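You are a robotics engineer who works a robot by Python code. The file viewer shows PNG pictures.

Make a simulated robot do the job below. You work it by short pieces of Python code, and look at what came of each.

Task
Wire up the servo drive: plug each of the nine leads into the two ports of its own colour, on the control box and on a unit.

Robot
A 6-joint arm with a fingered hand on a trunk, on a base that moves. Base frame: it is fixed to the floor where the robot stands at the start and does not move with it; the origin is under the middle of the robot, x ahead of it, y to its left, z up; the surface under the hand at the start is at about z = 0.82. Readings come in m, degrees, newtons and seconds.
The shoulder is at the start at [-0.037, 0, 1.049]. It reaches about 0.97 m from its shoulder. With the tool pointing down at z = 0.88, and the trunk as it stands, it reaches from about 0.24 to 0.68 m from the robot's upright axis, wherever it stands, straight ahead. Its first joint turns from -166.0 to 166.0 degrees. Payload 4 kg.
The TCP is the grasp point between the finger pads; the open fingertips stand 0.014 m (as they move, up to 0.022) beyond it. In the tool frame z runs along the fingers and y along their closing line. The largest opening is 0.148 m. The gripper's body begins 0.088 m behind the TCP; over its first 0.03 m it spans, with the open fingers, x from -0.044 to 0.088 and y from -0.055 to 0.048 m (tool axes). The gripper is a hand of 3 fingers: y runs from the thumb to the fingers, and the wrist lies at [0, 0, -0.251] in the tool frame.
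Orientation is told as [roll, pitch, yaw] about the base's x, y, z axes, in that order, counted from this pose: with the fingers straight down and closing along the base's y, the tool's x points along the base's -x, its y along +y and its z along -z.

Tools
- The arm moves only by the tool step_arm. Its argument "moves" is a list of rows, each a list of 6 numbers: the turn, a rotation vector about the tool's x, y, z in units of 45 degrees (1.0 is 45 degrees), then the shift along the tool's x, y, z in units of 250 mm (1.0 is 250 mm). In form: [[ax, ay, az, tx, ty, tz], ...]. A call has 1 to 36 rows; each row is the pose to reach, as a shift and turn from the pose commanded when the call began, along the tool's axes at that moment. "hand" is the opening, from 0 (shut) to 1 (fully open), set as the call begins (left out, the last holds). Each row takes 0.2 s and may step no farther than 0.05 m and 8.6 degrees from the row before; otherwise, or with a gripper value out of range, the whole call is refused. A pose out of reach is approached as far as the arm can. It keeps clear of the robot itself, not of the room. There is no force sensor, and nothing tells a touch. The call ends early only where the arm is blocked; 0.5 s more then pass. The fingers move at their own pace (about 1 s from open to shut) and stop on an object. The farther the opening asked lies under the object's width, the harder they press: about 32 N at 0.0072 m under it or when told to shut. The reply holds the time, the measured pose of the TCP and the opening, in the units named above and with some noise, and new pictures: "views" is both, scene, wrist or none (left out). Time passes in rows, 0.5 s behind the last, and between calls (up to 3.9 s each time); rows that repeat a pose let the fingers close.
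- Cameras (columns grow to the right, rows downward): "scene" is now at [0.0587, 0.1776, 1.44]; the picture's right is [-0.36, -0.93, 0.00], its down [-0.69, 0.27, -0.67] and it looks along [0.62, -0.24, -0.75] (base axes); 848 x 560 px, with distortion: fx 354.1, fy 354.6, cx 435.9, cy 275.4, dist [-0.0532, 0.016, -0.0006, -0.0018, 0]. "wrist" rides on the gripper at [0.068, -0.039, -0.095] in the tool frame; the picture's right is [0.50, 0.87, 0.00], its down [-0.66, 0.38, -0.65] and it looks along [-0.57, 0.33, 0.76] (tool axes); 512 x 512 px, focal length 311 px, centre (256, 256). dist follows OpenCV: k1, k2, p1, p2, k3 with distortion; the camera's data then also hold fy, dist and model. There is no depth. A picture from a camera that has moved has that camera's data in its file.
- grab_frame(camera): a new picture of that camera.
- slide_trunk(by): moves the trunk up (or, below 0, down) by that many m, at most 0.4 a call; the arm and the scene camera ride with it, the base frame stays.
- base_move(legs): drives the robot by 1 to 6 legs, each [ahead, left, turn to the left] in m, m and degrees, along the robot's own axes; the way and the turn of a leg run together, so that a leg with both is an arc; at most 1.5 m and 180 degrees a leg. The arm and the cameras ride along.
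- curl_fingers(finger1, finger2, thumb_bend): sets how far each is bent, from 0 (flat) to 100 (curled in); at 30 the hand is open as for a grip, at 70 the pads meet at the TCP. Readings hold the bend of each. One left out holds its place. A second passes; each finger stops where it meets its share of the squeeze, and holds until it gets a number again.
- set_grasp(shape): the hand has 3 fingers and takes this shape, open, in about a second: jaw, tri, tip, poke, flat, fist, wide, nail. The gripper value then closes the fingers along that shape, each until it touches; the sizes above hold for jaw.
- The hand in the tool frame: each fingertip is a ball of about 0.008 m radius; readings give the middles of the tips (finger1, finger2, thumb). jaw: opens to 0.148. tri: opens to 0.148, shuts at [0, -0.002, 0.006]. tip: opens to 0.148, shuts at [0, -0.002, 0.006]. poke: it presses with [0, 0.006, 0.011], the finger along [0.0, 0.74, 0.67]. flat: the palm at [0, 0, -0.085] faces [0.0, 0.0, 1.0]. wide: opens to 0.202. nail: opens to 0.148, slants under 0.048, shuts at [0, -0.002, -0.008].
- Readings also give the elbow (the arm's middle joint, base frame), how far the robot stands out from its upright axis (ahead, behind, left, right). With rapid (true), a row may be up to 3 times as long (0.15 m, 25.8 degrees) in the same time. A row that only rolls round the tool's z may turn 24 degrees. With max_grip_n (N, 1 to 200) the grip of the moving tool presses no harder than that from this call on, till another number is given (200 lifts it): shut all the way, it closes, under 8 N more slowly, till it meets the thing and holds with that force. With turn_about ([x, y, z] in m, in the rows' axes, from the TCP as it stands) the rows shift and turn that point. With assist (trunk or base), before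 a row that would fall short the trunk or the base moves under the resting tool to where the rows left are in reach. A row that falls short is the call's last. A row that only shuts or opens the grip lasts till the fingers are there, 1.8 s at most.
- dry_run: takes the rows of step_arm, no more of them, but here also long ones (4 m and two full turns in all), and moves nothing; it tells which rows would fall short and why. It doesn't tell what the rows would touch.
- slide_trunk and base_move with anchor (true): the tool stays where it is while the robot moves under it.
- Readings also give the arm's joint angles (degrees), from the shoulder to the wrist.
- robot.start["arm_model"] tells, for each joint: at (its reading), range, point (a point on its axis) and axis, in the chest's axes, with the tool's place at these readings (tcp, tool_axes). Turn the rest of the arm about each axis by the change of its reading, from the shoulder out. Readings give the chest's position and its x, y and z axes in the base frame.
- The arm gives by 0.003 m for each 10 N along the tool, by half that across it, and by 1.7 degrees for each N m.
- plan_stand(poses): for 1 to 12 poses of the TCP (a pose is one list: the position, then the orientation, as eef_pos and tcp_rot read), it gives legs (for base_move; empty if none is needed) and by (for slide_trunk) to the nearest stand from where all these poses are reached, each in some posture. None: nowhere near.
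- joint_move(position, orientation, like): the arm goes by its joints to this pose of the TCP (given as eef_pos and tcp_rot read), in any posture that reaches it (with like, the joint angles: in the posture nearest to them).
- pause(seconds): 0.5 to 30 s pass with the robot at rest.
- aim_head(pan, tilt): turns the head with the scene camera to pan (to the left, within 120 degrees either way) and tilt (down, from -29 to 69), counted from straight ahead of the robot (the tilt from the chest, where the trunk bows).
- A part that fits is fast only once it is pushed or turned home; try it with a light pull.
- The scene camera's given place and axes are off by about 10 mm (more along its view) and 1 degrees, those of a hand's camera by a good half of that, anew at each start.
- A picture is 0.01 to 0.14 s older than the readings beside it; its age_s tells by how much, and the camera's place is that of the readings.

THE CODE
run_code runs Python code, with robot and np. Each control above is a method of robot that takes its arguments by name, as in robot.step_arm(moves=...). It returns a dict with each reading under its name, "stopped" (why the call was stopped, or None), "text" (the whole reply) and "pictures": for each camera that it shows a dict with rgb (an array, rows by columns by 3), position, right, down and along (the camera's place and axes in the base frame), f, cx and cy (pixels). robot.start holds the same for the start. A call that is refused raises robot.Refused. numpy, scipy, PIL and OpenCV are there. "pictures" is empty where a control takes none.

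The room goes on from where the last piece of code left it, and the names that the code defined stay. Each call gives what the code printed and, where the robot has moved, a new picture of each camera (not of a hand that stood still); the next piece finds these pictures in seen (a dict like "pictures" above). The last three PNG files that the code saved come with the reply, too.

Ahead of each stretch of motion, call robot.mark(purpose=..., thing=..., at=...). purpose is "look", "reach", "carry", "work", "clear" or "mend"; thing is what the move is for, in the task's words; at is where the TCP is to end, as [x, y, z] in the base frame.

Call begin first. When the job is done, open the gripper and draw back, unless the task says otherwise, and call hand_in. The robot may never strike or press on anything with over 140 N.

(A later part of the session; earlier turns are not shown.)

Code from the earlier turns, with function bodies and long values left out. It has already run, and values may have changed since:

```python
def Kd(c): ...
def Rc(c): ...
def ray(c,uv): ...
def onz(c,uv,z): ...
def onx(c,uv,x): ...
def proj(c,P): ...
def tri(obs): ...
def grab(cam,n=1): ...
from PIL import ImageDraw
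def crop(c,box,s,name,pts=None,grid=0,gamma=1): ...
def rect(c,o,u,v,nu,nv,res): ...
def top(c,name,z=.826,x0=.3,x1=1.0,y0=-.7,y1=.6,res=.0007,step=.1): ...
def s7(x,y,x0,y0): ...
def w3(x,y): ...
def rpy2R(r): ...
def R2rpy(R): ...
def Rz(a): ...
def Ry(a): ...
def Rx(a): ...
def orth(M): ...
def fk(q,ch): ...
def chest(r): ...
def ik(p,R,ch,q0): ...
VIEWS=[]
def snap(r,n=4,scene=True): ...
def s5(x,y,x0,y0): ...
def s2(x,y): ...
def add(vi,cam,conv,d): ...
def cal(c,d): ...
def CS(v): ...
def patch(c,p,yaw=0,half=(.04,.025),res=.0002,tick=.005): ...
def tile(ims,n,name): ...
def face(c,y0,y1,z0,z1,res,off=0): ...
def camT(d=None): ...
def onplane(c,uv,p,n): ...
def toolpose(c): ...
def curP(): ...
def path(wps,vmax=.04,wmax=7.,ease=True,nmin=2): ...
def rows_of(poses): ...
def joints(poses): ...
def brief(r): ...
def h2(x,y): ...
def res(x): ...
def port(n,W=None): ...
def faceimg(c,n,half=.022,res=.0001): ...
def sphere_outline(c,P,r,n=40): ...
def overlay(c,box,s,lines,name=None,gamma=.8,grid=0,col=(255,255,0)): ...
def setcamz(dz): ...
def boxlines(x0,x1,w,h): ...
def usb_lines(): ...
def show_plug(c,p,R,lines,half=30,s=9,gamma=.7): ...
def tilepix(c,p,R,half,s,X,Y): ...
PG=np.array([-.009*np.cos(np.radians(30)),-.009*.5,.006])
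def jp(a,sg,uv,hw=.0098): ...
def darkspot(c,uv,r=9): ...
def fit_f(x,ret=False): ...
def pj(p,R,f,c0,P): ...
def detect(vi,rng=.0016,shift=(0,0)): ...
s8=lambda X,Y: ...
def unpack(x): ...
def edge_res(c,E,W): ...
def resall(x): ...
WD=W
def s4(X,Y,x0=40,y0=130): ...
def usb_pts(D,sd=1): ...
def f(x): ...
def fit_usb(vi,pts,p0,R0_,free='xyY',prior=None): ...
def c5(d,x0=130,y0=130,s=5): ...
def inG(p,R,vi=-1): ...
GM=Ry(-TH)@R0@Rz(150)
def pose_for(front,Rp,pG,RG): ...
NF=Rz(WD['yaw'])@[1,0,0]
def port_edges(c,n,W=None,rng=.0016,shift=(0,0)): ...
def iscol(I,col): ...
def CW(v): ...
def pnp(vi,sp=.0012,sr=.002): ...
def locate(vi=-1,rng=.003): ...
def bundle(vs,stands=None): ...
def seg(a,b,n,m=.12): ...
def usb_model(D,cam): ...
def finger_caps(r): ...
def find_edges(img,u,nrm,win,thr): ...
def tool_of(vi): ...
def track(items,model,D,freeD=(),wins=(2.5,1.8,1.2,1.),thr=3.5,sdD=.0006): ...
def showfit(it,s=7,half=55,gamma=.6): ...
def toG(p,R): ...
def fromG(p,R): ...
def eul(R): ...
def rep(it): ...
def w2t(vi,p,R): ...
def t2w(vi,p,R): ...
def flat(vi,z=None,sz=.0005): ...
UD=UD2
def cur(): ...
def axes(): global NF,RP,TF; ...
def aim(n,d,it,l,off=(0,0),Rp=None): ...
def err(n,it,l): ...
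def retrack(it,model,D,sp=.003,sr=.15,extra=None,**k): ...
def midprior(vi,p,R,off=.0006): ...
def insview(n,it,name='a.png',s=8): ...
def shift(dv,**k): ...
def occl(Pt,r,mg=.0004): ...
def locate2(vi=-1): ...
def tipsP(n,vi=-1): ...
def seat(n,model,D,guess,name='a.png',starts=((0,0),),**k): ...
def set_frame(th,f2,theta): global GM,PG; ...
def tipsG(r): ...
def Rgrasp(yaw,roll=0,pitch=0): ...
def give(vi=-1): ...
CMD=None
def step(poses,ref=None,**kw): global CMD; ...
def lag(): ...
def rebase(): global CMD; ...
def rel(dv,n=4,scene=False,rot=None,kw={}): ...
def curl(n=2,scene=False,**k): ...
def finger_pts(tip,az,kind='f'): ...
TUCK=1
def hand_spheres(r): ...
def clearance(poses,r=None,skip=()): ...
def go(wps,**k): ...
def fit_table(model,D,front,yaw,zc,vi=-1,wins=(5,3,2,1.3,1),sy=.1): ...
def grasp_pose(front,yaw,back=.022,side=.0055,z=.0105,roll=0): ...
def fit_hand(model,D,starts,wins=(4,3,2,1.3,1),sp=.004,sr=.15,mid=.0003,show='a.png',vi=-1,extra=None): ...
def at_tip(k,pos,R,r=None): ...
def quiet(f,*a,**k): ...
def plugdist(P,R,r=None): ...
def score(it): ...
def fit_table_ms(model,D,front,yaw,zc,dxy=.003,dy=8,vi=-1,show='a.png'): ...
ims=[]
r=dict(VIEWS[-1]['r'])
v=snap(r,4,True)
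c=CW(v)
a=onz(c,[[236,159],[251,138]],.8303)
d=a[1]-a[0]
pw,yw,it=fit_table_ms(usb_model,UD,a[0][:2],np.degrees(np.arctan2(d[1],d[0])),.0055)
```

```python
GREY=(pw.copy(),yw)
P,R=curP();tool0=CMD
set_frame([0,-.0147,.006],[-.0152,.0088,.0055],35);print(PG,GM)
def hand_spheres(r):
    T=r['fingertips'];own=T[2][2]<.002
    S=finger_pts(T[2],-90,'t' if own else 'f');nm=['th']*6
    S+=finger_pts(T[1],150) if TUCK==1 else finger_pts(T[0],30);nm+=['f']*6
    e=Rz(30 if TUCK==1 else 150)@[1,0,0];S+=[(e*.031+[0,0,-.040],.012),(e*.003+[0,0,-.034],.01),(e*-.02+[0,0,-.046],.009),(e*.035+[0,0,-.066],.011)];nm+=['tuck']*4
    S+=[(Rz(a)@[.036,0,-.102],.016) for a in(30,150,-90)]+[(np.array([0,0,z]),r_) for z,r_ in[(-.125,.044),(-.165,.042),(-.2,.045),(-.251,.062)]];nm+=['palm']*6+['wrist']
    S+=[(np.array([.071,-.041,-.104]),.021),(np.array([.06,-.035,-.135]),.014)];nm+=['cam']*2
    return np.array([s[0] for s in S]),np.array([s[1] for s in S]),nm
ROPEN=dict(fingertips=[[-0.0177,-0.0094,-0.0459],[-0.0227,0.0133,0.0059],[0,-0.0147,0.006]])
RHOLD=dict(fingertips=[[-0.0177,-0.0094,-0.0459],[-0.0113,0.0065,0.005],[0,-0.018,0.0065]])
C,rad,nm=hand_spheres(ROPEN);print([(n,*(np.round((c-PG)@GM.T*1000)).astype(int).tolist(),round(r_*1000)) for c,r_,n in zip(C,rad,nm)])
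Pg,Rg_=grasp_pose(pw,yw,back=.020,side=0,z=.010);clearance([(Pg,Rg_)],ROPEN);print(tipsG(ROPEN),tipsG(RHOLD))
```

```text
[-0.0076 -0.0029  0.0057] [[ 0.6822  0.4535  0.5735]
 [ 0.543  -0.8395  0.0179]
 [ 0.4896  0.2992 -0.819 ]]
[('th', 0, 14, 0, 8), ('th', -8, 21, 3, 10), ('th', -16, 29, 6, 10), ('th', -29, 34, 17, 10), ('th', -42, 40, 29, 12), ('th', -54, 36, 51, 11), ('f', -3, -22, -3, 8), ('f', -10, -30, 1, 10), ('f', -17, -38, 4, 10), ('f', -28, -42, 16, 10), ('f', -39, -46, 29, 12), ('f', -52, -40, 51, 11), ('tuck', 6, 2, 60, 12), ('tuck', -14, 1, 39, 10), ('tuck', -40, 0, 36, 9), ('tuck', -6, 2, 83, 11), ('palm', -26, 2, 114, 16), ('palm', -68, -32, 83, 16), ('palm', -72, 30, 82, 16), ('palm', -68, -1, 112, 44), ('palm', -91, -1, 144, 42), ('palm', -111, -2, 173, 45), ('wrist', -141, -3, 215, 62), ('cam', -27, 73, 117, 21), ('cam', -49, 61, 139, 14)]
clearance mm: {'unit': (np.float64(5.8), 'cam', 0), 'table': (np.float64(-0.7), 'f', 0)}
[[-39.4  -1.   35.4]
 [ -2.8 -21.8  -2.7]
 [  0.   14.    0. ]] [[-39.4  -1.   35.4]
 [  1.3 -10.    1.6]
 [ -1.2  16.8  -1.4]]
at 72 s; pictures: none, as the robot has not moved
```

```python
robot.mark(purpose='mend',thing='grey lead, free plug (lift, reset the fingers, pick it again)',at=[.77,-.285,.84])
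rebase();P,R=curP();Rn=Rgrasp(-68,2,0)
r=step(path([(P+[-.002,0,.02],R),(np.array([.738,-.277,.888]),Rn)],vmax=.03),ref=CMD)
r=step([(np.array([.739,-.277,.890]),Rn)]*6,ref=CMD,hand=.09);print(r['bend'],tipsG(r))
r=robot.curl_fingers(finger1=100,finger2=61);print(r['bend'],tipsG(r))
v=snap(r,1,False)
Pg,Rg_=grasp_pose(pw,yw,back=.017,side=.008,z=.036,roll=0)
v=go([(Pg,Rg_)],scene=False,usecmd=True)
pw,yw,it=fit_table_ms(usb_model,UD,pw,yw,.0055);print(v['r']['fingertips'])
```

```text
[67.0, 67.0, 54.0] [[ 18.8   3.   13.5]
 [  1.  -10.6   1.1]
 [-11.2  33.6  -7.4]]
[93.0, 61.0, 64.0] [[-32.8   0.3  23.6]
 [ -1.9 -20.5  -2.8]
 [ -2.8  17.9   0.1]]
clearance mm: {}
4 rows; q min [ 24.  23.  67. -25.  47. 113.] max [ 26.  28.  73. -22.  49. 116.] end [ 24.  28.  67. -25.  49. 116.] err 0.0
locate 44 {} (array([0., 0., 0.]), array([0., 0., 0.]), None)
miss mm [ 2.2 -2.7 -6.7] deg [ 0.2  0.3 -0.2] lag [ 2.2 -2.7 -6.7] tips [[-1.9, -20.5, -2.8], [-2.8, 17.9, 0.1]]
on table [ 0.7742 -0.2928  0.8265] -67.9 scores [58, 38, 57, 58, 45, 57, 59] sd [0.08 0.11] 0.4
[[-0.0177, -0.0099, -0.0444], [-0.0214, 0.0126, 0.0066], [0.0003, -0.0192, 0.0044]]
at 78 s; pictures: scene, wrist, a.png
```

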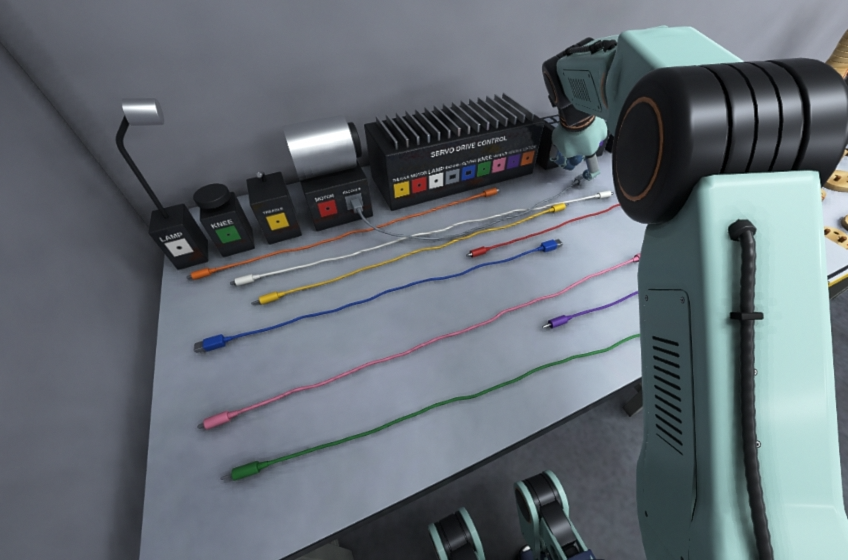

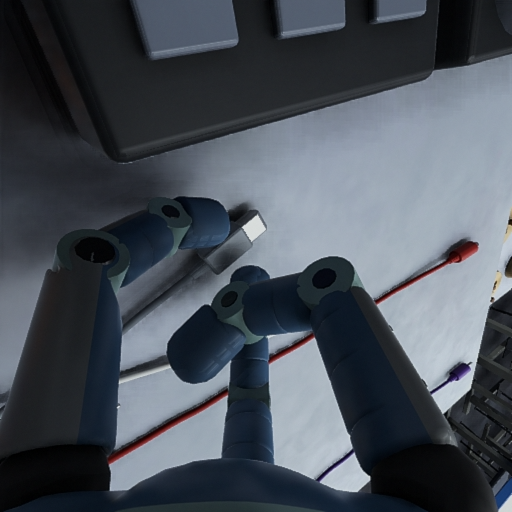

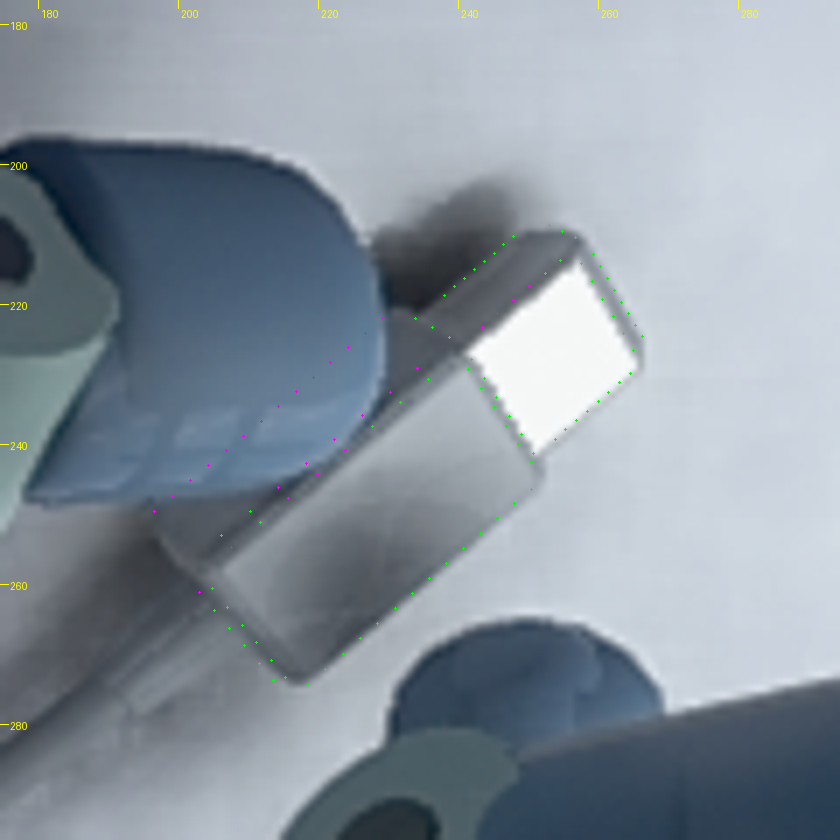

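```python
tile([crop(VIEWS[i]['w'],(0,150,400,512),1.5,None,gamma=.7) for i in (7,9,13,44)],2,'a.png')
for i in (3,4,5,6,7,8,9,43,44): print(i,VIEWS[i]['r']['clock'],VIEWS[i]['r']['bend'],VIEWS[i]['r']['fingertips'],VIEWS[i]['r'].get('finger_gap'))
import linecache
fn=[k for k in linecache.cache if 'hand=' in ''.join(linecache.cache[k][2]) and k.startswith('<')] if True else []
print(fn)
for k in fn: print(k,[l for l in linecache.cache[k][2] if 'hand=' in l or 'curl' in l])
```

```text
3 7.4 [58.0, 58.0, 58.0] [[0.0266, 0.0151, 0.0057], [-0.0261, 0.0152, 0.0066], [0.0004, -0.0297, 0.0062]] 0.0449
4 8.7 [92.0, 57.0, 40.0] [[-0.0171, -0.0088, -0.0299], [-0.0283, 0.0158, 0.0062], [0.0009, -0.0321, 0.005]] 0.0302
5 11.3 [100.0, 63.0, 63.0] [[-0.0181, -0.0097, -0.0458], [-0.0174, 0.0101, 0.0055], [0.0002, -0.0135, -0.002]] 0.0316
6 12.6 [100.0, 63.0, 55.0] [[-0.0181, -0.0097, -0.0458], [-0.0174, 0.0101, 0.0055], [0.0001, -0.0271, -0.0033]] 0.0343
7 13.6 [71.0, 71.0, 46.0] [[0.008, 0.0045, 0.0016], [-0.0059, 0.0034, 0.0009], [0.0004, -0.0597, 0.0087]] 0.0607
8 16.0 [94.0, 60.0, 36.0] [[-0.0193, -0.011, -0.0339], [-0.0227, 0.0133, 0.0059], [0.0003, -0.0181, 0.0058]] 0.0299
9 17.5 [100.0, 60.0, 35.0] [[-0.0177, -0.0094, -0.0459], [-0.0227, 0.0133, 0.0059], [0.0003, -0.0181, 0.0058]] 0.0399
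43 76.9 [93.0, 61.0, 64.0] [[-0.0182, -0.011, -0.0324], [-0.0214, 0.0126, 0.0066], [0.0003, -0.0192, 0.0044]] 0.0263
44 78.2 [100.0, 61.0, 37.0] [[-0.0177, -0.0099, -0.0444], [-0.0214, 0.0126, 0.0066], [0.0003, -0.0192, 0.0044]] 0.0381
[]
at 78 s; pictures: a.png
```

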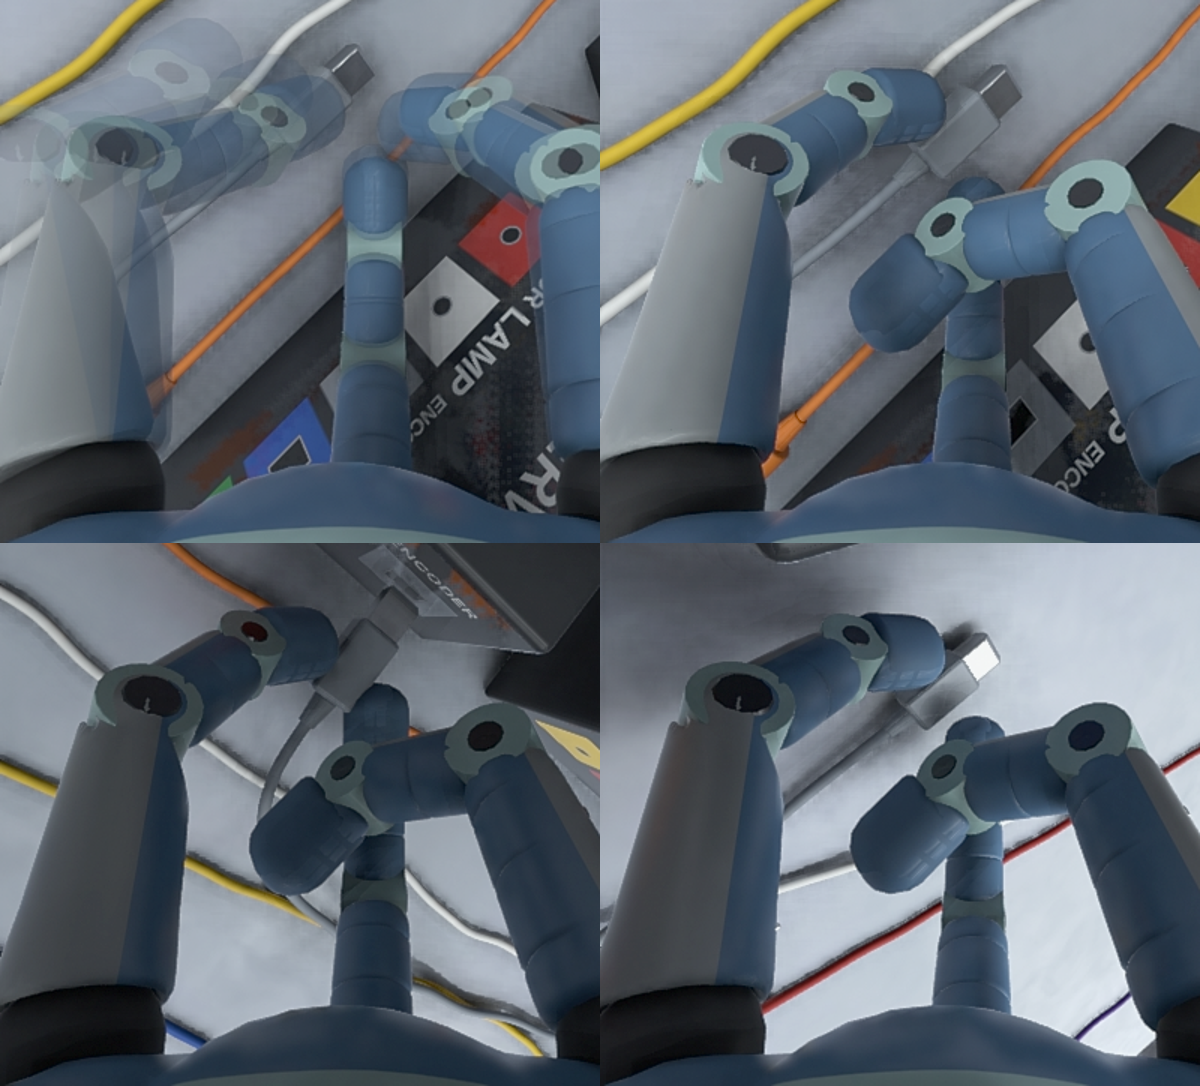

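```python
def autoframe(W,theta=35):
    th=np.array(VIEWS[-1]['r']['fingertips'][2]);e=Rz(150)@[1,0,0];r2=np.linspace(.003,.03,271)
    F=e*r2[:,None]+[0,0,.0053];f2=F[np.argmin(abs(np.linalg.norm(F-th,axis=1)-(.015+W)))];set_frame(th,f2,theta)
autoframe(.0146);print(PG,tipsG(VIEWS[-1]['r']))
rebase();Pg,Rg_=grasp_pose(pw,yw,back=.0195,side=.0022,z=.0103,roll=-1)
v=go([(Pg+[0,0,.010],Rg_),(Pg,Rg_)],scene=False,vmax=.012,usecmd=False)
pw2,yw2,it=fit_table_ms(usb_model,UD,pw,yw,.0055,dxy=.0015,dy=4);rep(it)
def hts(): 
    tp,tR=cur();return ((tp+np.array(VIEWS[-1]['r']['fingertips'])@tR.T)[1:,2]*1000-821).round(1)
print(hts())
```

```text
[-0.0062 -0.0059  0.0049] [[-38.1   0.   33.4]
 [ -3.9 -23.4  -4. ]
 [ -0.   14.8  -0. ]]
clearance mm: {'unit': (np.float64(13.0), 'cam', 4), 'table': (np.float64(-1.3), 'f', 4)}
5 rows; q min [ 23.  29.  66. -29.  49. 117.] max [ 24.  30.  69. -25.  50. 126.] end [ 23.  30.  69. -29.  49. 126.] err 0.0
locate 45 {} (array([0., 0., 0.]), array([0., 0., 0.]), None)
miss mm [-0.8 -0.9  0.1] deg [-0.3  0.2  0.3] lag [-0.8 -0.9  0.1] tips [[-5.1, -22.3, -2.2], [-0.0, 14.8, -0.0]]
on table [ 0.7732 -0.2931  0.8265] -66.5 scores [50, 50, 50, 50, 49, 50, 51] sd [0.08 0.11] 0.4
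45 G [18.7 -2.2 -5.1] [1.2 0.3 1.1] sd [0.1 0.1 0.1] [0.3 0.3 0.4] n 85 med 0.43 tips in plug [[-24.2, -19.6, 3.2], [-18.4, 17.5, 4.6]]
[ 8.7 10.1]
at 80 s; pictures: scene, wrist, a.png
```

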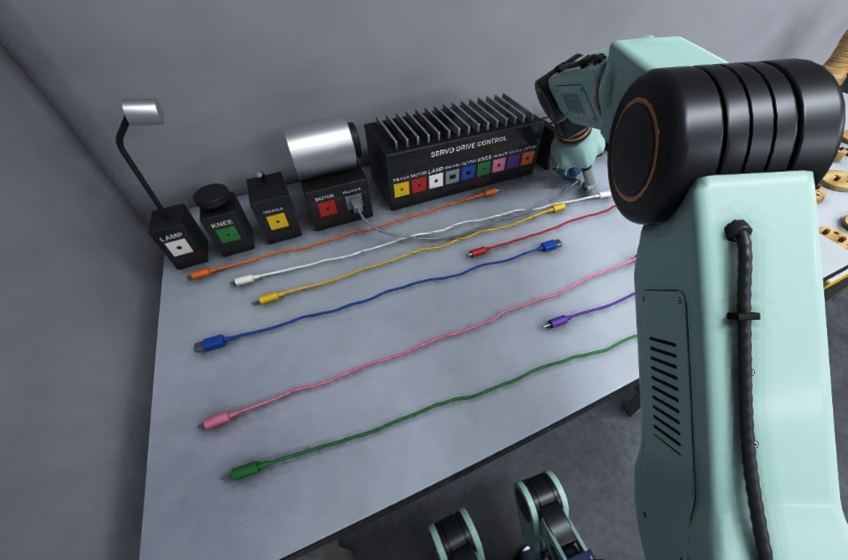

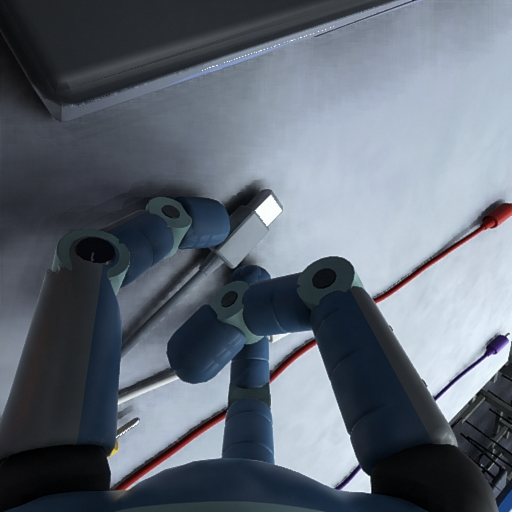

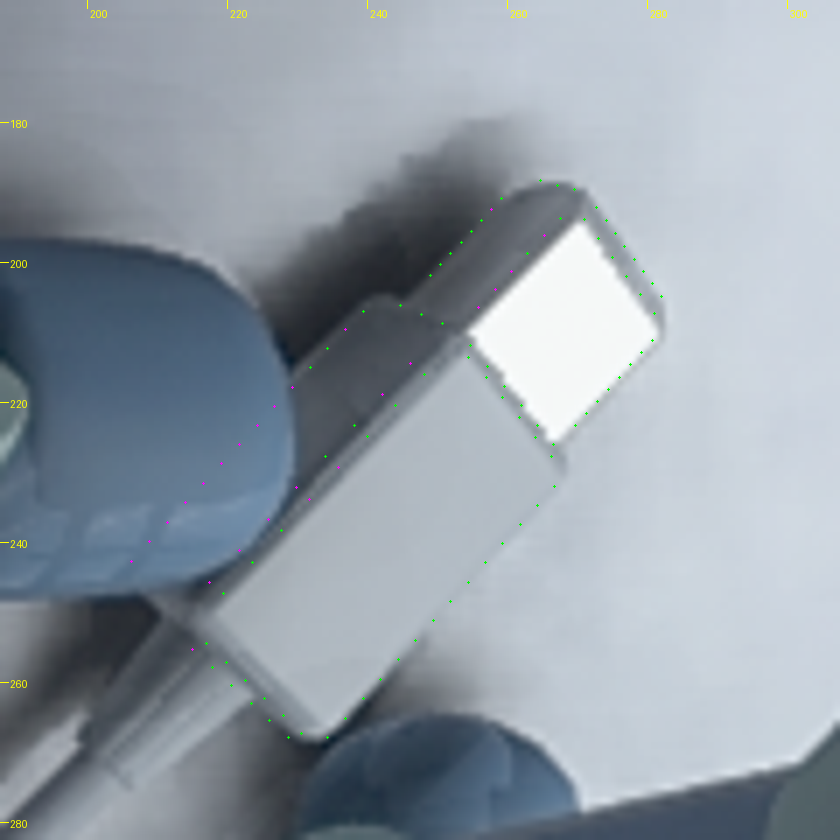

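```python
def grab(cam,n=1):
    L=[];k=0
    while len(L)<n and k<n+14:
        r=robot.grab_frame(camera=cam);c=dict(r['pictures'][cam]);k+=1
        if L and (np.any(np.array(c['position'])!=np.array(L[-1]['position'])) or c['age_s']!=L[-1]['age_s']): L=[]
        L.append(c)
    if k>n: print('(still moving for',k-n,'frames)')
    c['rgb']=np.clip(np.mean([x['rgb'].astype(float) for x in L],0)+.5,0,255).astype(np.uint8);c['late']=k-n
    return c
v=curl(finger2=76,n=4);print(hts())
it2=fit_hand(usb_model,UD,[(.019,-.004,0,0,0),(.019,-.004,-10,0,0),(.019,-.004,-10,0,-6),(.019,-.003,-15,5,0),(.020,-.004,0,0,6)],mid=0)
```

```text
locate 46 {} (array([0., 0., 0.]), array([0., 0., 0.]), None)
bend [100.0, 67.0, 37.0] tips [[1.7, -13.1, 0.3], [-0.0, 14.8, -0.0]] lag [-0.7 -0.9  0. ]
[10.9 10. ]
46 G [19.4  1.5 -3.9] [5.8 4.4 1.4] sd [0.2 0.3 0.5] [0.6 0.9 0.6] n 76 med 0.24 tips in plug [[-18.3, -13.8, 4.2], [-19.3, 13.9, 1.0]]
scores [58, 58, 31, 52, 52]
at 81 s; pictures: scene, wrist, a.png
```

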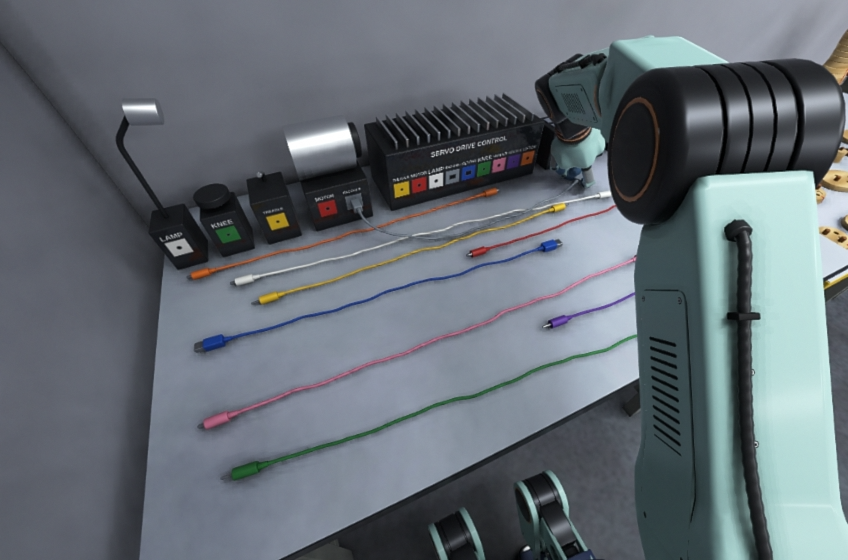

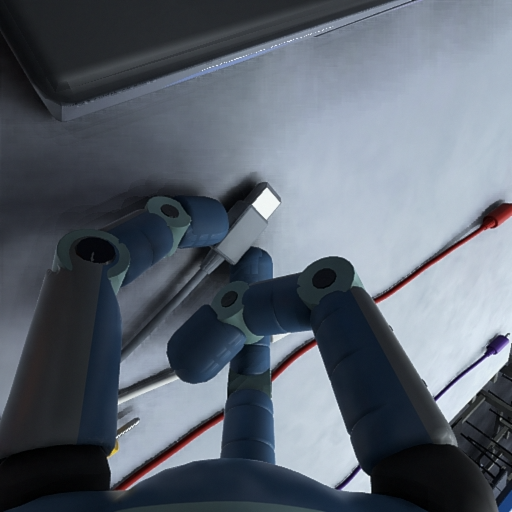

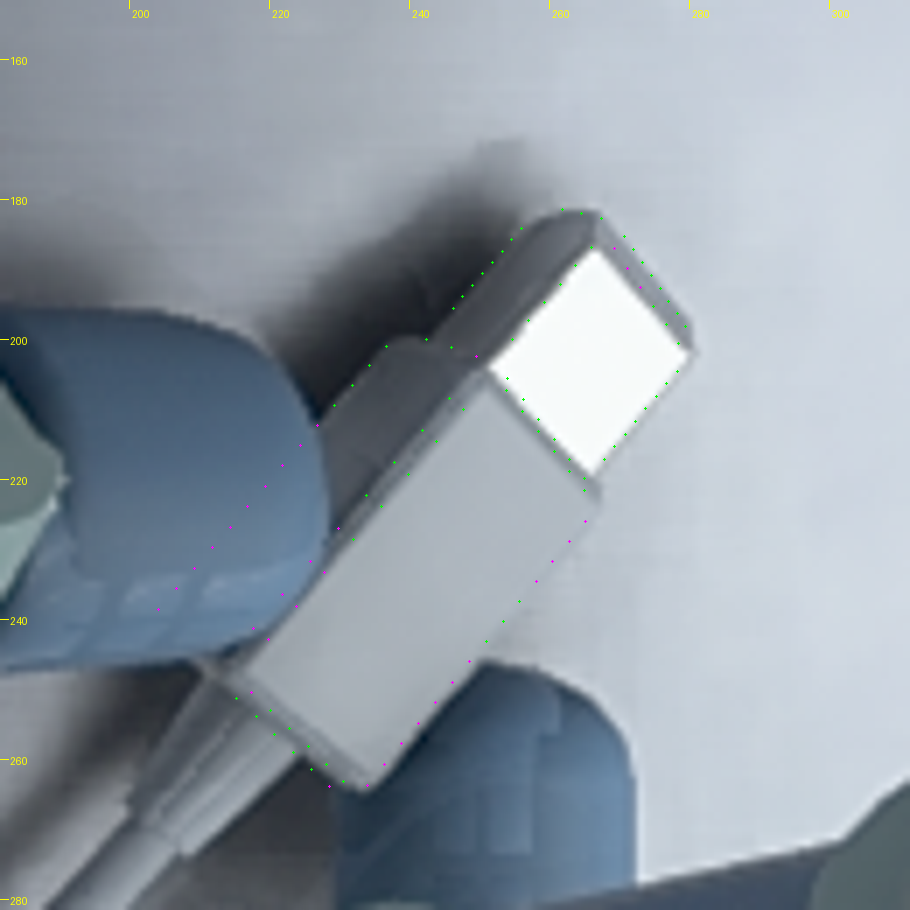

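```python
P,R=curP();Pa,Ra=aim('Cgrey',.016,it2,UD['l']);print(Pa,eul(Ra@GM.T))
Ra=Rgrasp(WD['yaw'],6,0)
robot.mark(purpose='carry',thing='grey lead, second plug, to the grey port of the control box',at=list(np.round(Pa-Ra@PG,3)))
w=[(P+[-.003,.002,.022],R),(np.array([.748,-.215,.876]),Rgrasp(-45,2,0)),(np.array([.742,-.08,.876]),Rgrasp(-10,5,0)),(Pa-NF*.014+[0,-.006,.002],Ra),(Pa,Ra)]
v=go(w,vmax=.03,wmax=7)
it3=fit_hand(usb_model,UD,[(.019,-.003,0,0,0),(.019,-.003,-10,0,0),(.019,-.003,-10,0,-6),(.019,-.003,-15,5,0),(.020,-.003,-8,-6,4),(.02,-.003,-15,-5,-6)],mid=0);err('Cgrey',it3,UD['l']);insview('Cgrey',it3)
```

```text
[ 0.775  -0.0056  0.8686] [-5.7 -4.5  1.8]
clearance mm: {'table': (np.float64(8.4), 'th', 0)}
15 rows; q min [ 14.   6.  69. -28.  27.  27.] max [ 24.  29. 101.  32.  50. 125.] end [14.  9. 96. 31. 31. 28.] err 0.0
locate 47 {'Cblue': 8, 'Cgreen': 8, 'Cgrey': 8, 'Cpink': 6, 'Cred': 6, 'Cwhite': 8} (array([-0.34,  0.45,  0.04]), array([0.03, 0.04, 0.05]), 0.21)
miss mm [0.2 0.2 0.2] deg [-0.3  0.2  0.3] lag [0.2 0.2 0.2] tips [[1.7, -13.1, 0.3], [0.0, 15.1, -0.4]]
47 G [19.2  2.1 -4.1] [-5.   2.9  4.9] sd [0.2 0.2 0.5] [0.9 1.1 0.6] n 74 med 0.18 tips in plug [[-18.9, -13.9, 2.3], [-18.2, 14.3, 4.1]]
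scores [51, 38, 36, 55, 31, 29]
tip vs Cgrey (in, left, up) mm [-16.4    3.23  -1.91] angles [0.7 2.6 5.5]
at 84 s; pictures: scene, wrist, a.png
```

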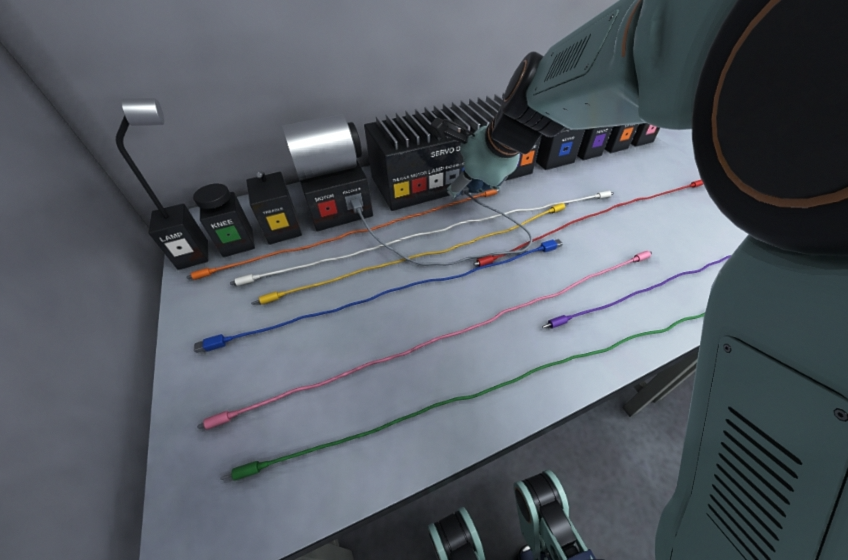

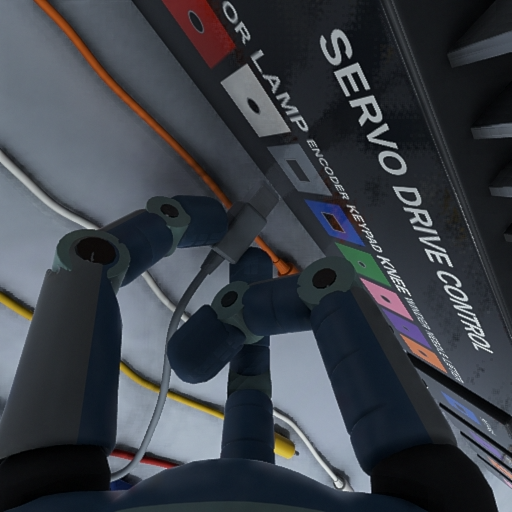

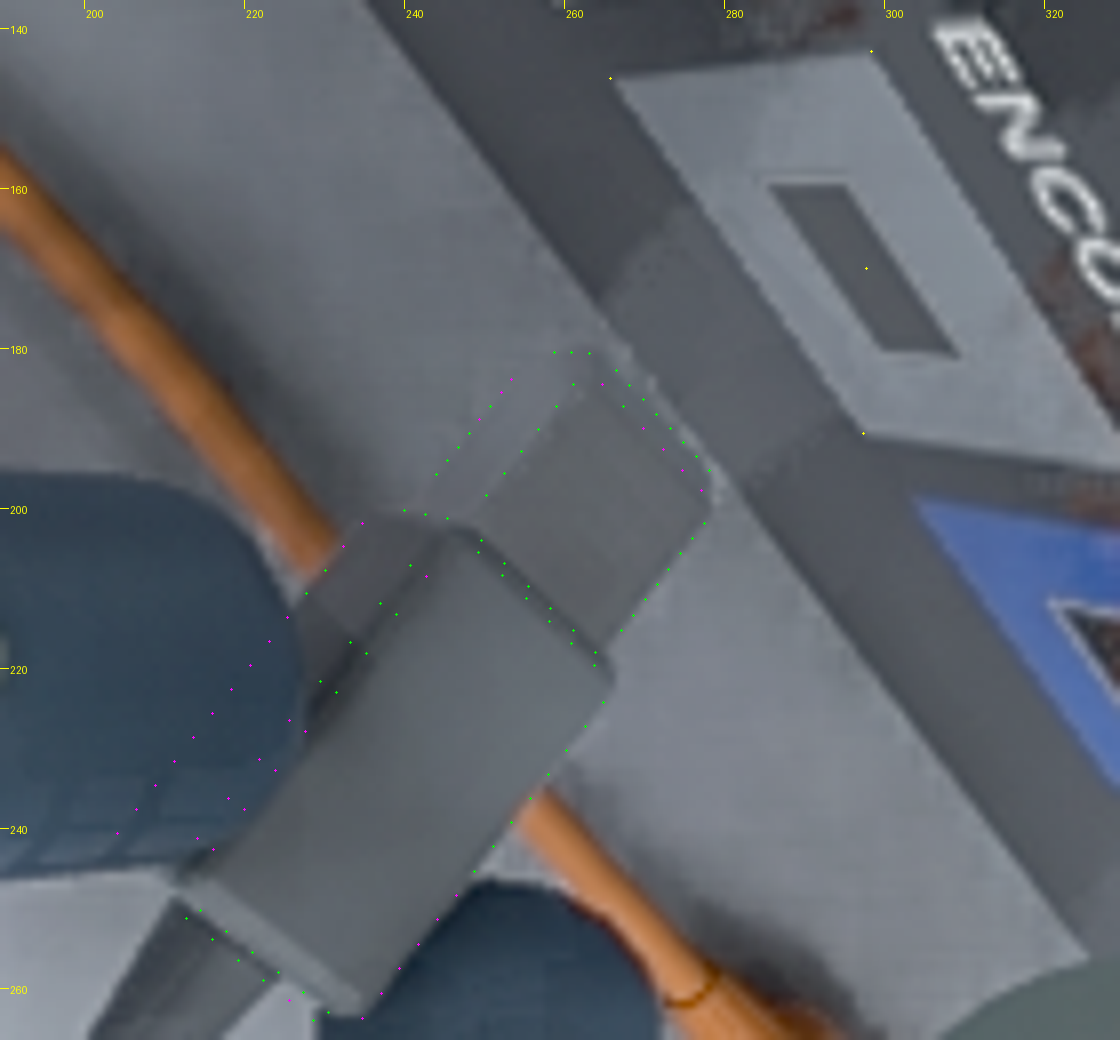

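```python
VIEWS[-1]['w']=grab('wrist',24)
def enh(vi,box,s=9,lo=1,hi=99):
    a=VIEWS[vi]['w']['rgb'].astype(float);b=a[int(box[1]):int(box[3]),int(box[0]):int(box[2])];l,h=np.percentile(b,[lo,hi])
    return crop(np.clip((a-l)/(h-l)*255,0,255).astype('u1'),box,s,None,grid=10)
def drawfit(im,it,box,s):
    d=ImageDraw.Draw(im)
    for u,ok in zip(it['u'],it['ok']):
        X,Y=(u[0]+.5-int(box[0]))*s,(u[1]+.5-int(box[1]))*s;d.ellipse([X-1,Y-1,X+1,Y+1],fill=(0,255,0) if ok else(255,0,255))
    return im
B=[]
for st in [(.019,-.003,0,0,0),(.019,-.003,-6,3,4),(.019,-.003,5,4,4),(.019,-.004,0,4,4),(.019,-.004,-10,3,4),(.019,-.002,0,0,4)]:
    it=quiet(fit_hand,usb_model,UD,[st],mid=0,show=None);it=quiet(retrack,it,usb_model,UD,extra=lambda vi,p,R:midprior(vi,p,R,0),thr=1.8,wins=(1.5,1.2,1));rep(it);print(round(score(it),1));B.append(it)
it3=max(B,key=score);box=(200,170,290,275)
tile([drawfit(enh(46,box),it2,box,9),drawfit(enh(47,box,lo=8,hi=88),it3,box,9)],2,'a.png')
```

```text
47 G [19.4  3.3 -2.5] [ 2.4 -0.1  7. ] sd [0.1 0.3 0.4] [0.8 1.  0.6] n 74 med 0.21 tips in plug [[-19.6, -14.0, 3.4], [-17.8, 14.2, 1.5]]
51.9
47 G [19.5  3.  -2.8] [-3.7 -1.   6.7] sd [0.1 0.2 0.4] [1.  1.2 0.6] n 75 med 0.27 tips in plug [[-19.5, -14.1, 2.6], [-17.9, 14.1, 3.6]]
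51.2
47 G [19.4  3.3 -2.5] [ 2.4 -0.1  7. ] sd [0.1 0.3 0.4] [0.8 1.  0.6] n 74 med 0.21 tips in plug [[-19.6, -14.0, 3.4], [-17.8, 14.2, 1.5]]
51.9
47 G [19.2  2.1 -4.2] [-4.8  2.7  5. ] sd [0.1 0.2 0.4] [0.9 1.1 0.6] n 78 med 0.2 tips in plug [[-18.9, -13.9, 2.4], [-18.2, 14.3, 4.1]]
56.4
47 G [19.5  3.  -2.8] [-3.7 -1.   6.7] sd [0.1 0.2 0.4] [1.  1.2 0.6] n 75 med 0.27 tips in plug [[-19.5, -14.1, 2.6], [-17.9, 14.1, 3.6]]
51.2
47 G [19.4  3.3 -2.5] [ 2.4 -0.1  7. ] sd [0.1 0.3 0.4] [0.8 1.  0.6] n 74 med 0.21 tips in plug [[-19.6, -14.0, 3.4], [-17.8, 14.2, 1.5]]
51.9
at 84 s; pictures: a.png
```

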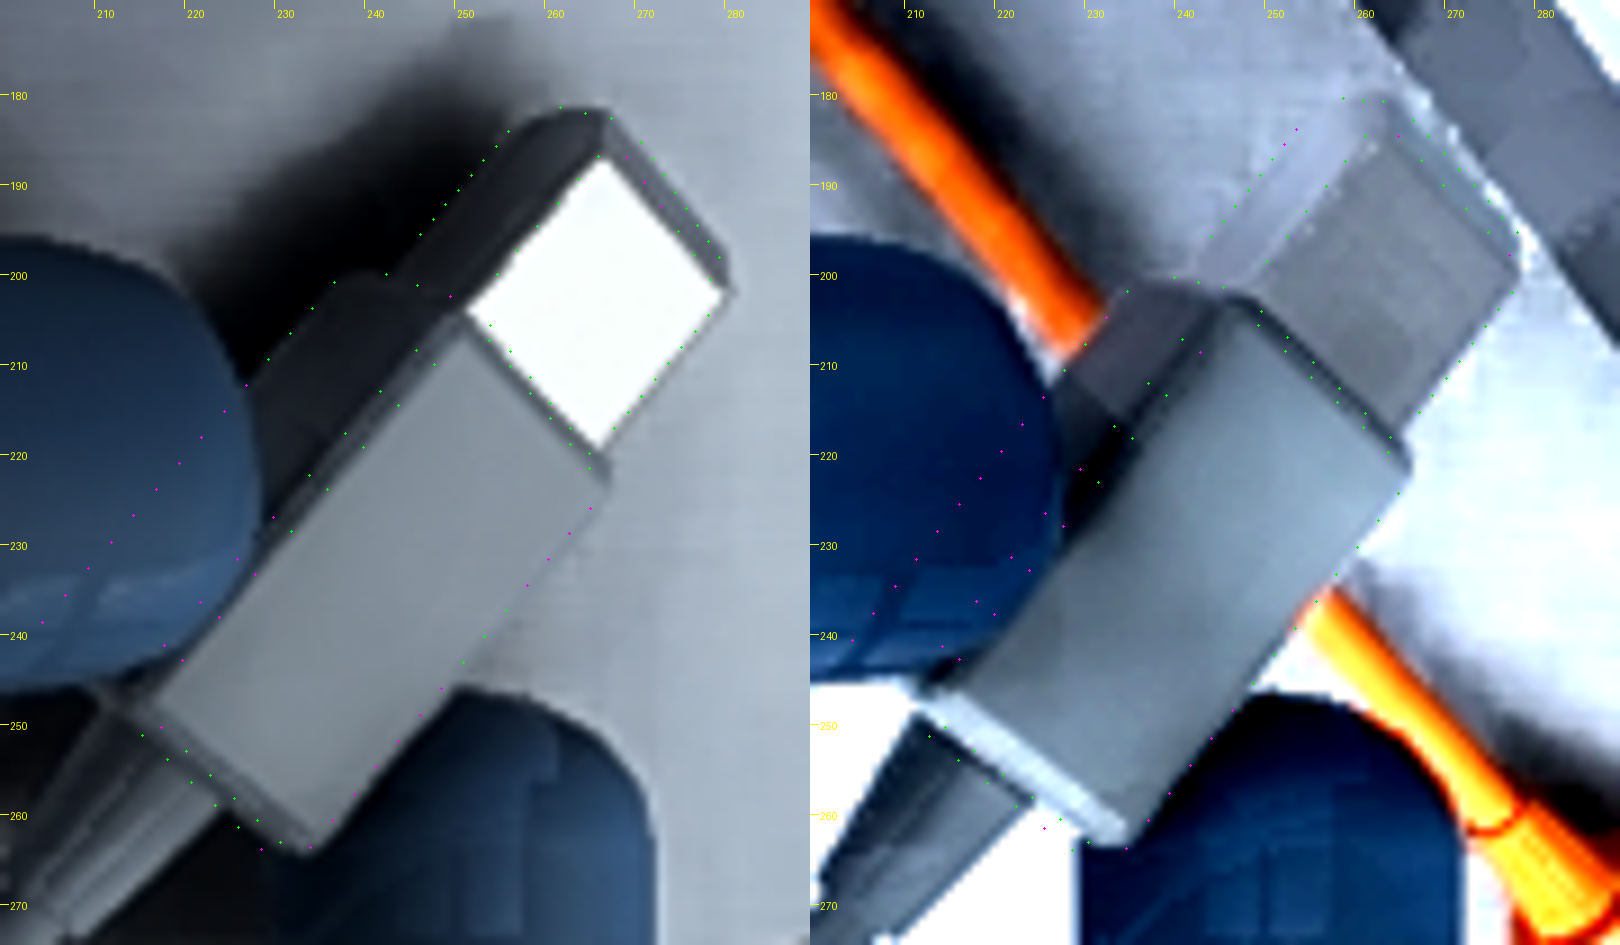

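```python
its=[]
for vi,f_,y_ in[(39,(.7493,-.2935),-74.9),(42,(.7747,-.293),-68),(44,(.7742,-.2928),-67.9),(45,(.7732,-.2931),-66.5)]:
    a,b,it=quiet(fit_table_ms,usb_model,UD,f_,y_,.0055,dxy=.001,dy=2,vi=vi,show=None);its.append(it)
UD3=track(its,usb_model,UD,freeD=list('LWHclwhtu'),wins=(1.5,1.2,1,1),sdD=.0008)
print({k:round(v*1000,2) for k,v in UD3.items()});print({k:round(v*1000,2) for k,v in UD.items()})
for it in its: rep(it)
box=(195,165,300,280)
tile([drawfit(enh(39,box),its[0],box,9),drawfit(enh(45,box),its[3],box,9)],2,'a.png')
```

```text
{'L': np.float64(26.1), 'W': np.float64(15.41), 'H': np.float64(11.92), 'c': np.float64(0.96), 'l': np.float64(13.06), 'w': np.float64(12.35), 'h': np.float64(6.62), 't': np.float64(1.58), 'u': np.float64(0.52)}
{'L': np.float64(26.42), 'W': np.float64(14.62), 'H': np.float64(11.08), 'c': np.float64(0.79), 'l': np.float64(12.79), 'w': np.float64(11.82), 'h': np.float64(7.62), 't': np.float64(1.26), 'u': np.float64(0.33)}
39 G [20.6 -0.5 -0.4] [9.4 0.3 5.4] sd [0.1 0.1 0.1] [0.3 0.3 0.4] n 87 med 0.21 tips in plug [[-24.3, -17.8, 3.2], [-23.0, 16.3, 4.4]]
42 G [24.7 27.7 -0.8] [ 8.8 -0.9 13.9] sd [0.1 0.1 0.1] [0.3 0.3 0.3] n 91 med 0.14 tips in plug [[-29.5, -29.5, 8.4], [-30.6, -10.3, 11.9]]
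44 G [ 12.4 -14.  -24.7] [ 1.8 -0.3 -7.5] sd [0.1 0.1 0.1] [0.3 0.3 0.4] n 78 med 0.1 tips in plug [[-14.8, -10.8, 21.1], [-15.9, 27.7, 23.9]]
45 G [18.7 -2.1 -5.1] [ 1.2  0.3 -0.3] sd [0.1 0.1 0.1] [0.3 0.3 0.3] n 85 med 0.17 tips in plug [[-23.7, -20.2, 3.2], [-18.8, 16.9, 4.7]]
at 84 s; pictures: a.png
```

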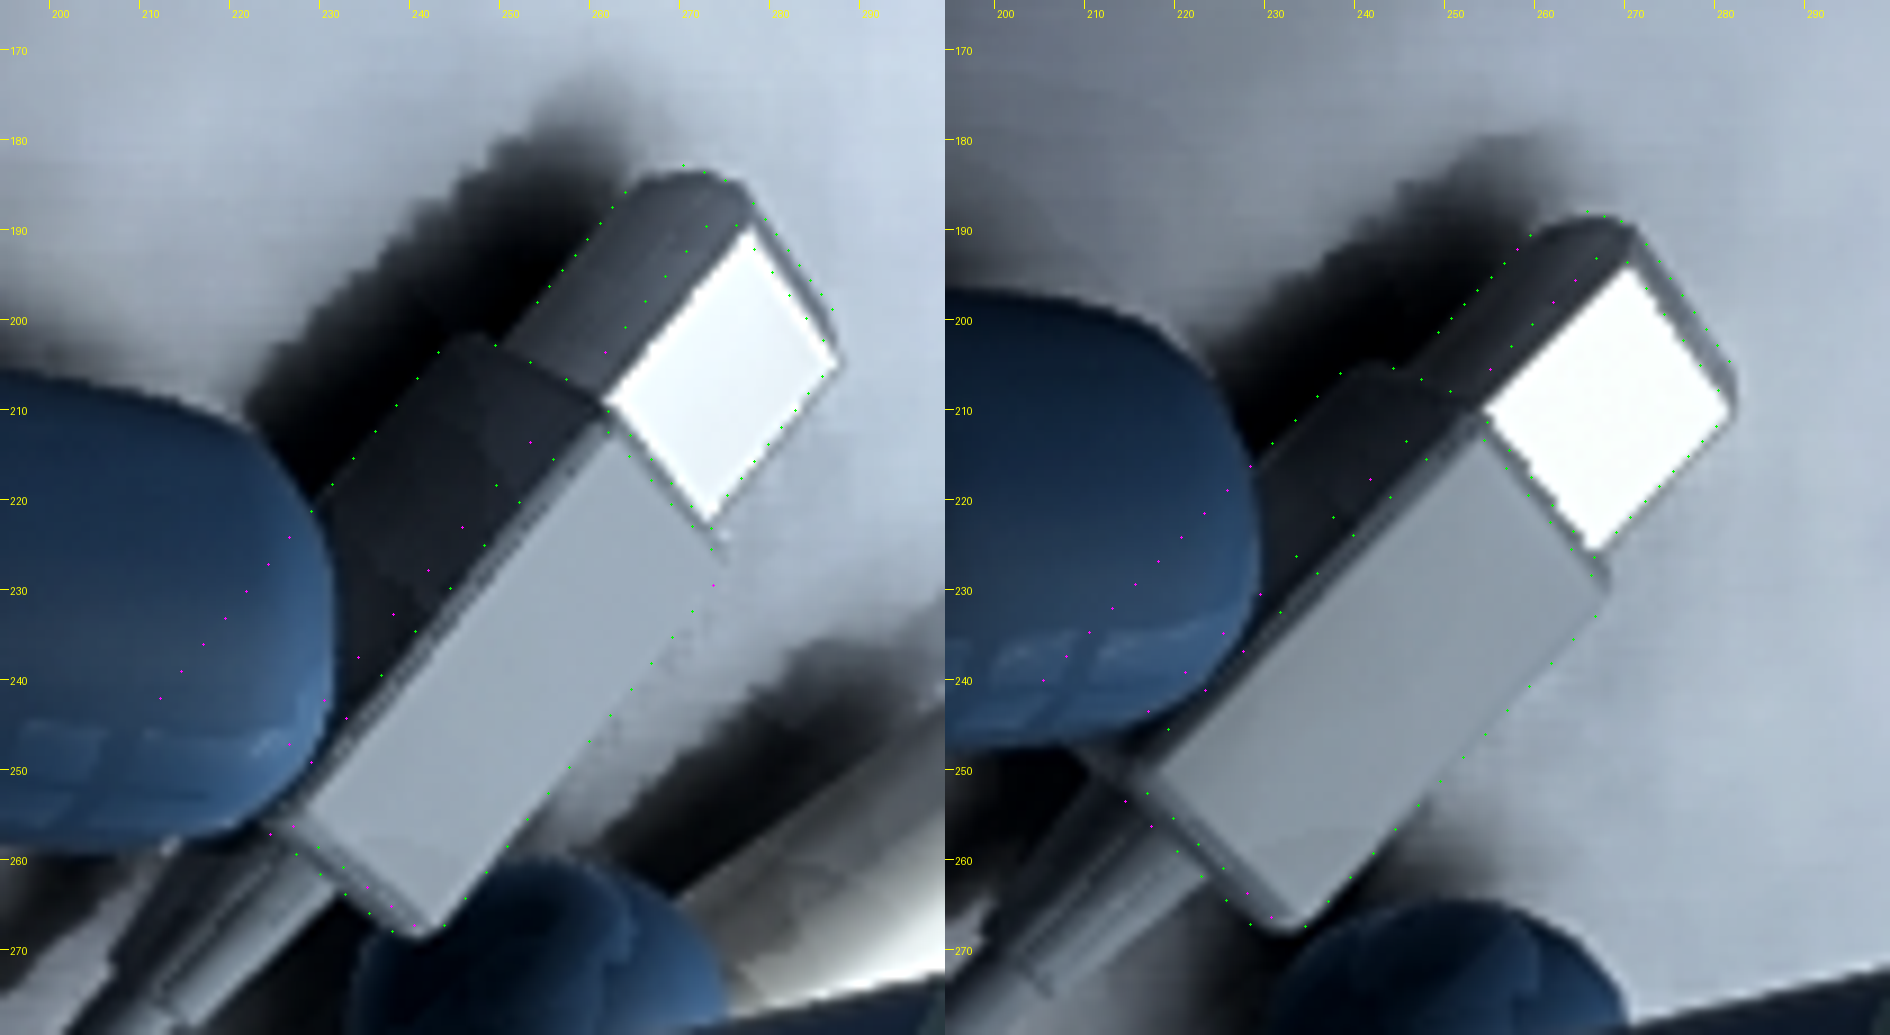

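```python
for D_ in (UD,UD3):
  for vi in (46,47):
    B=[]
    for st in [(.019,-.004,0,0,0),(.019,-.004,-5,3,4),(.019,-.004,4,3,3),(.019,-.005,0,2,2),(.019,-.003,0,0,4),(.019,-.005,-4,0,2)]:
        it=quiet(fit_hand,usb_model,D_,[st],mid=0,show=None,vi=vi,wins=(3,2,1.3,1));B.append(it)
    for it in sorted(B,key=score)[::-1][:3]:
        p,R=toG(it['p'],it['R']);print(vi,round(score(it),1),'front',(p*1000).round(1),eul(R),'tip',((p+R[:,0]*D_['l'])*1000).round(1))
```

```text
46 57.8 front [19.4  1.5 -3.9] [5.8 4.4 1.4] tip [32.2  1.8 -4.9]
46 51.7 front [19.7  1.3 -4.4] [-2.1  4.3  1.6] tip [32.4  1.7 -5.3]
46 51.7 front [19.7  1.3 -4.4] [-2.2  4.3  1.6] tip [32.4  1.7 -5.3]
47 54.8 front [19.2  2.1 -4.2] [-4.5  2.7  4.9] tip [31.9  3.2 -4.8]
47 54.8 front [19.2  2.1 -4.2] [-4.6  2.6  5. ] tip [32.   3.2 -4.8]
47 54.8 front [19.2  2.1 -4.2] [-4.7  2.7  4.9] tip [31.9  3.2 -4.8]
46 58.0 front [19.7  1.1 -4.3] [3.9 5.5 1.9] tip [32.7  1.5 -5.6]
46 57.6 front [19.7  1.1 -4.6] [-3.7  5.4  1.6] tip [32.7  1.4 -5.8]
46 57.3 front [19.6  1.1 -4.5] [-3.5  2.8  2.9] tip [32.6  1.8 -5.1]
47 50.5 front [19.3  3.9 -1.7] [ 4.3 -4.   7.5] tip [32.2  5.6 -0.8]
47 48.7 front [19.7  1.5 -5.5] [-1.7  2.3  3.7] tip [32.7  2.3 -6. ]
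47 48.3 front [19.7  1.6 -5.4] [-1.1  2.3  3.6] tip [32.7  2.4 -5.9]
at 84 s; pictures: none, as the robot has not moved
```

```python
RG_=Rz(4.5)@Ry(2.7)@Rx(-2);p_,R_=fromG(np.array([.0322,.0029,-.0052])-RG_[:,0]*UD['l'],RG_);it3=dict(it3,p=p_,R=R_)
Pa,Ra=aim('Cgrey',.002,it3,UD['l'])
v=go([(Pa,Ra)],scene=False,vmax=.006,usecmd=False,n=12)
it4=retrack(it3,usb_model,UD,sp=.001,sr=.04,extra=lambda vi,p,R:midprior(vi,p,R,0),wins=(2,1.3,1));err('Cgrey',it4,UD['l']);insview('Cgrey',it4)
box=(210,160,310,270);drawfit(enh(-1,box,lo=3,hi=92),it4,box,9).save('b.png')
```

```text
clearance mm: {}
5 rows; q min [11.  9. 96. 18. 24. 29.] max [14.  9. 97. 29. 31. 43.] end [11.  9. 97. 18. 24. 43.] err 0.0
locate 48 {'Cblue': 8, 'Cgreen': 2, 'Cgrey': 8, 'Cpink': 2, 'Cred': 8, 'Cwhite': 8} (array([ 1.48, -0.22, -0.12]), array([0.25, 0.02, 0.04]), 0.33)
miss mm [0.3 0.6 0.2] deg [ 0.1 -0.1  0.2] lag [0.5 0.9 0.3] tips [[1.7, -13.1, 0.3], [0.0, 15.1, -0.4]]
48 G [19.3  2.4 -3.7] [-3.7  1.6  5. ] sd [0.1 0.2 0.4] [0.7 0.9 0.5] n 82 med 0.17 tips in plug [[-19.0, -14.1, 2.5], [-18.2, 14.2, 3.7]]
tip vs Cgrey (in, left, up) mm [-1.81  1.3   1.42] angles [-1.6 -1.2  0.7]
at 85 s; pictures: scene, wrist, a.png, b.png
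```

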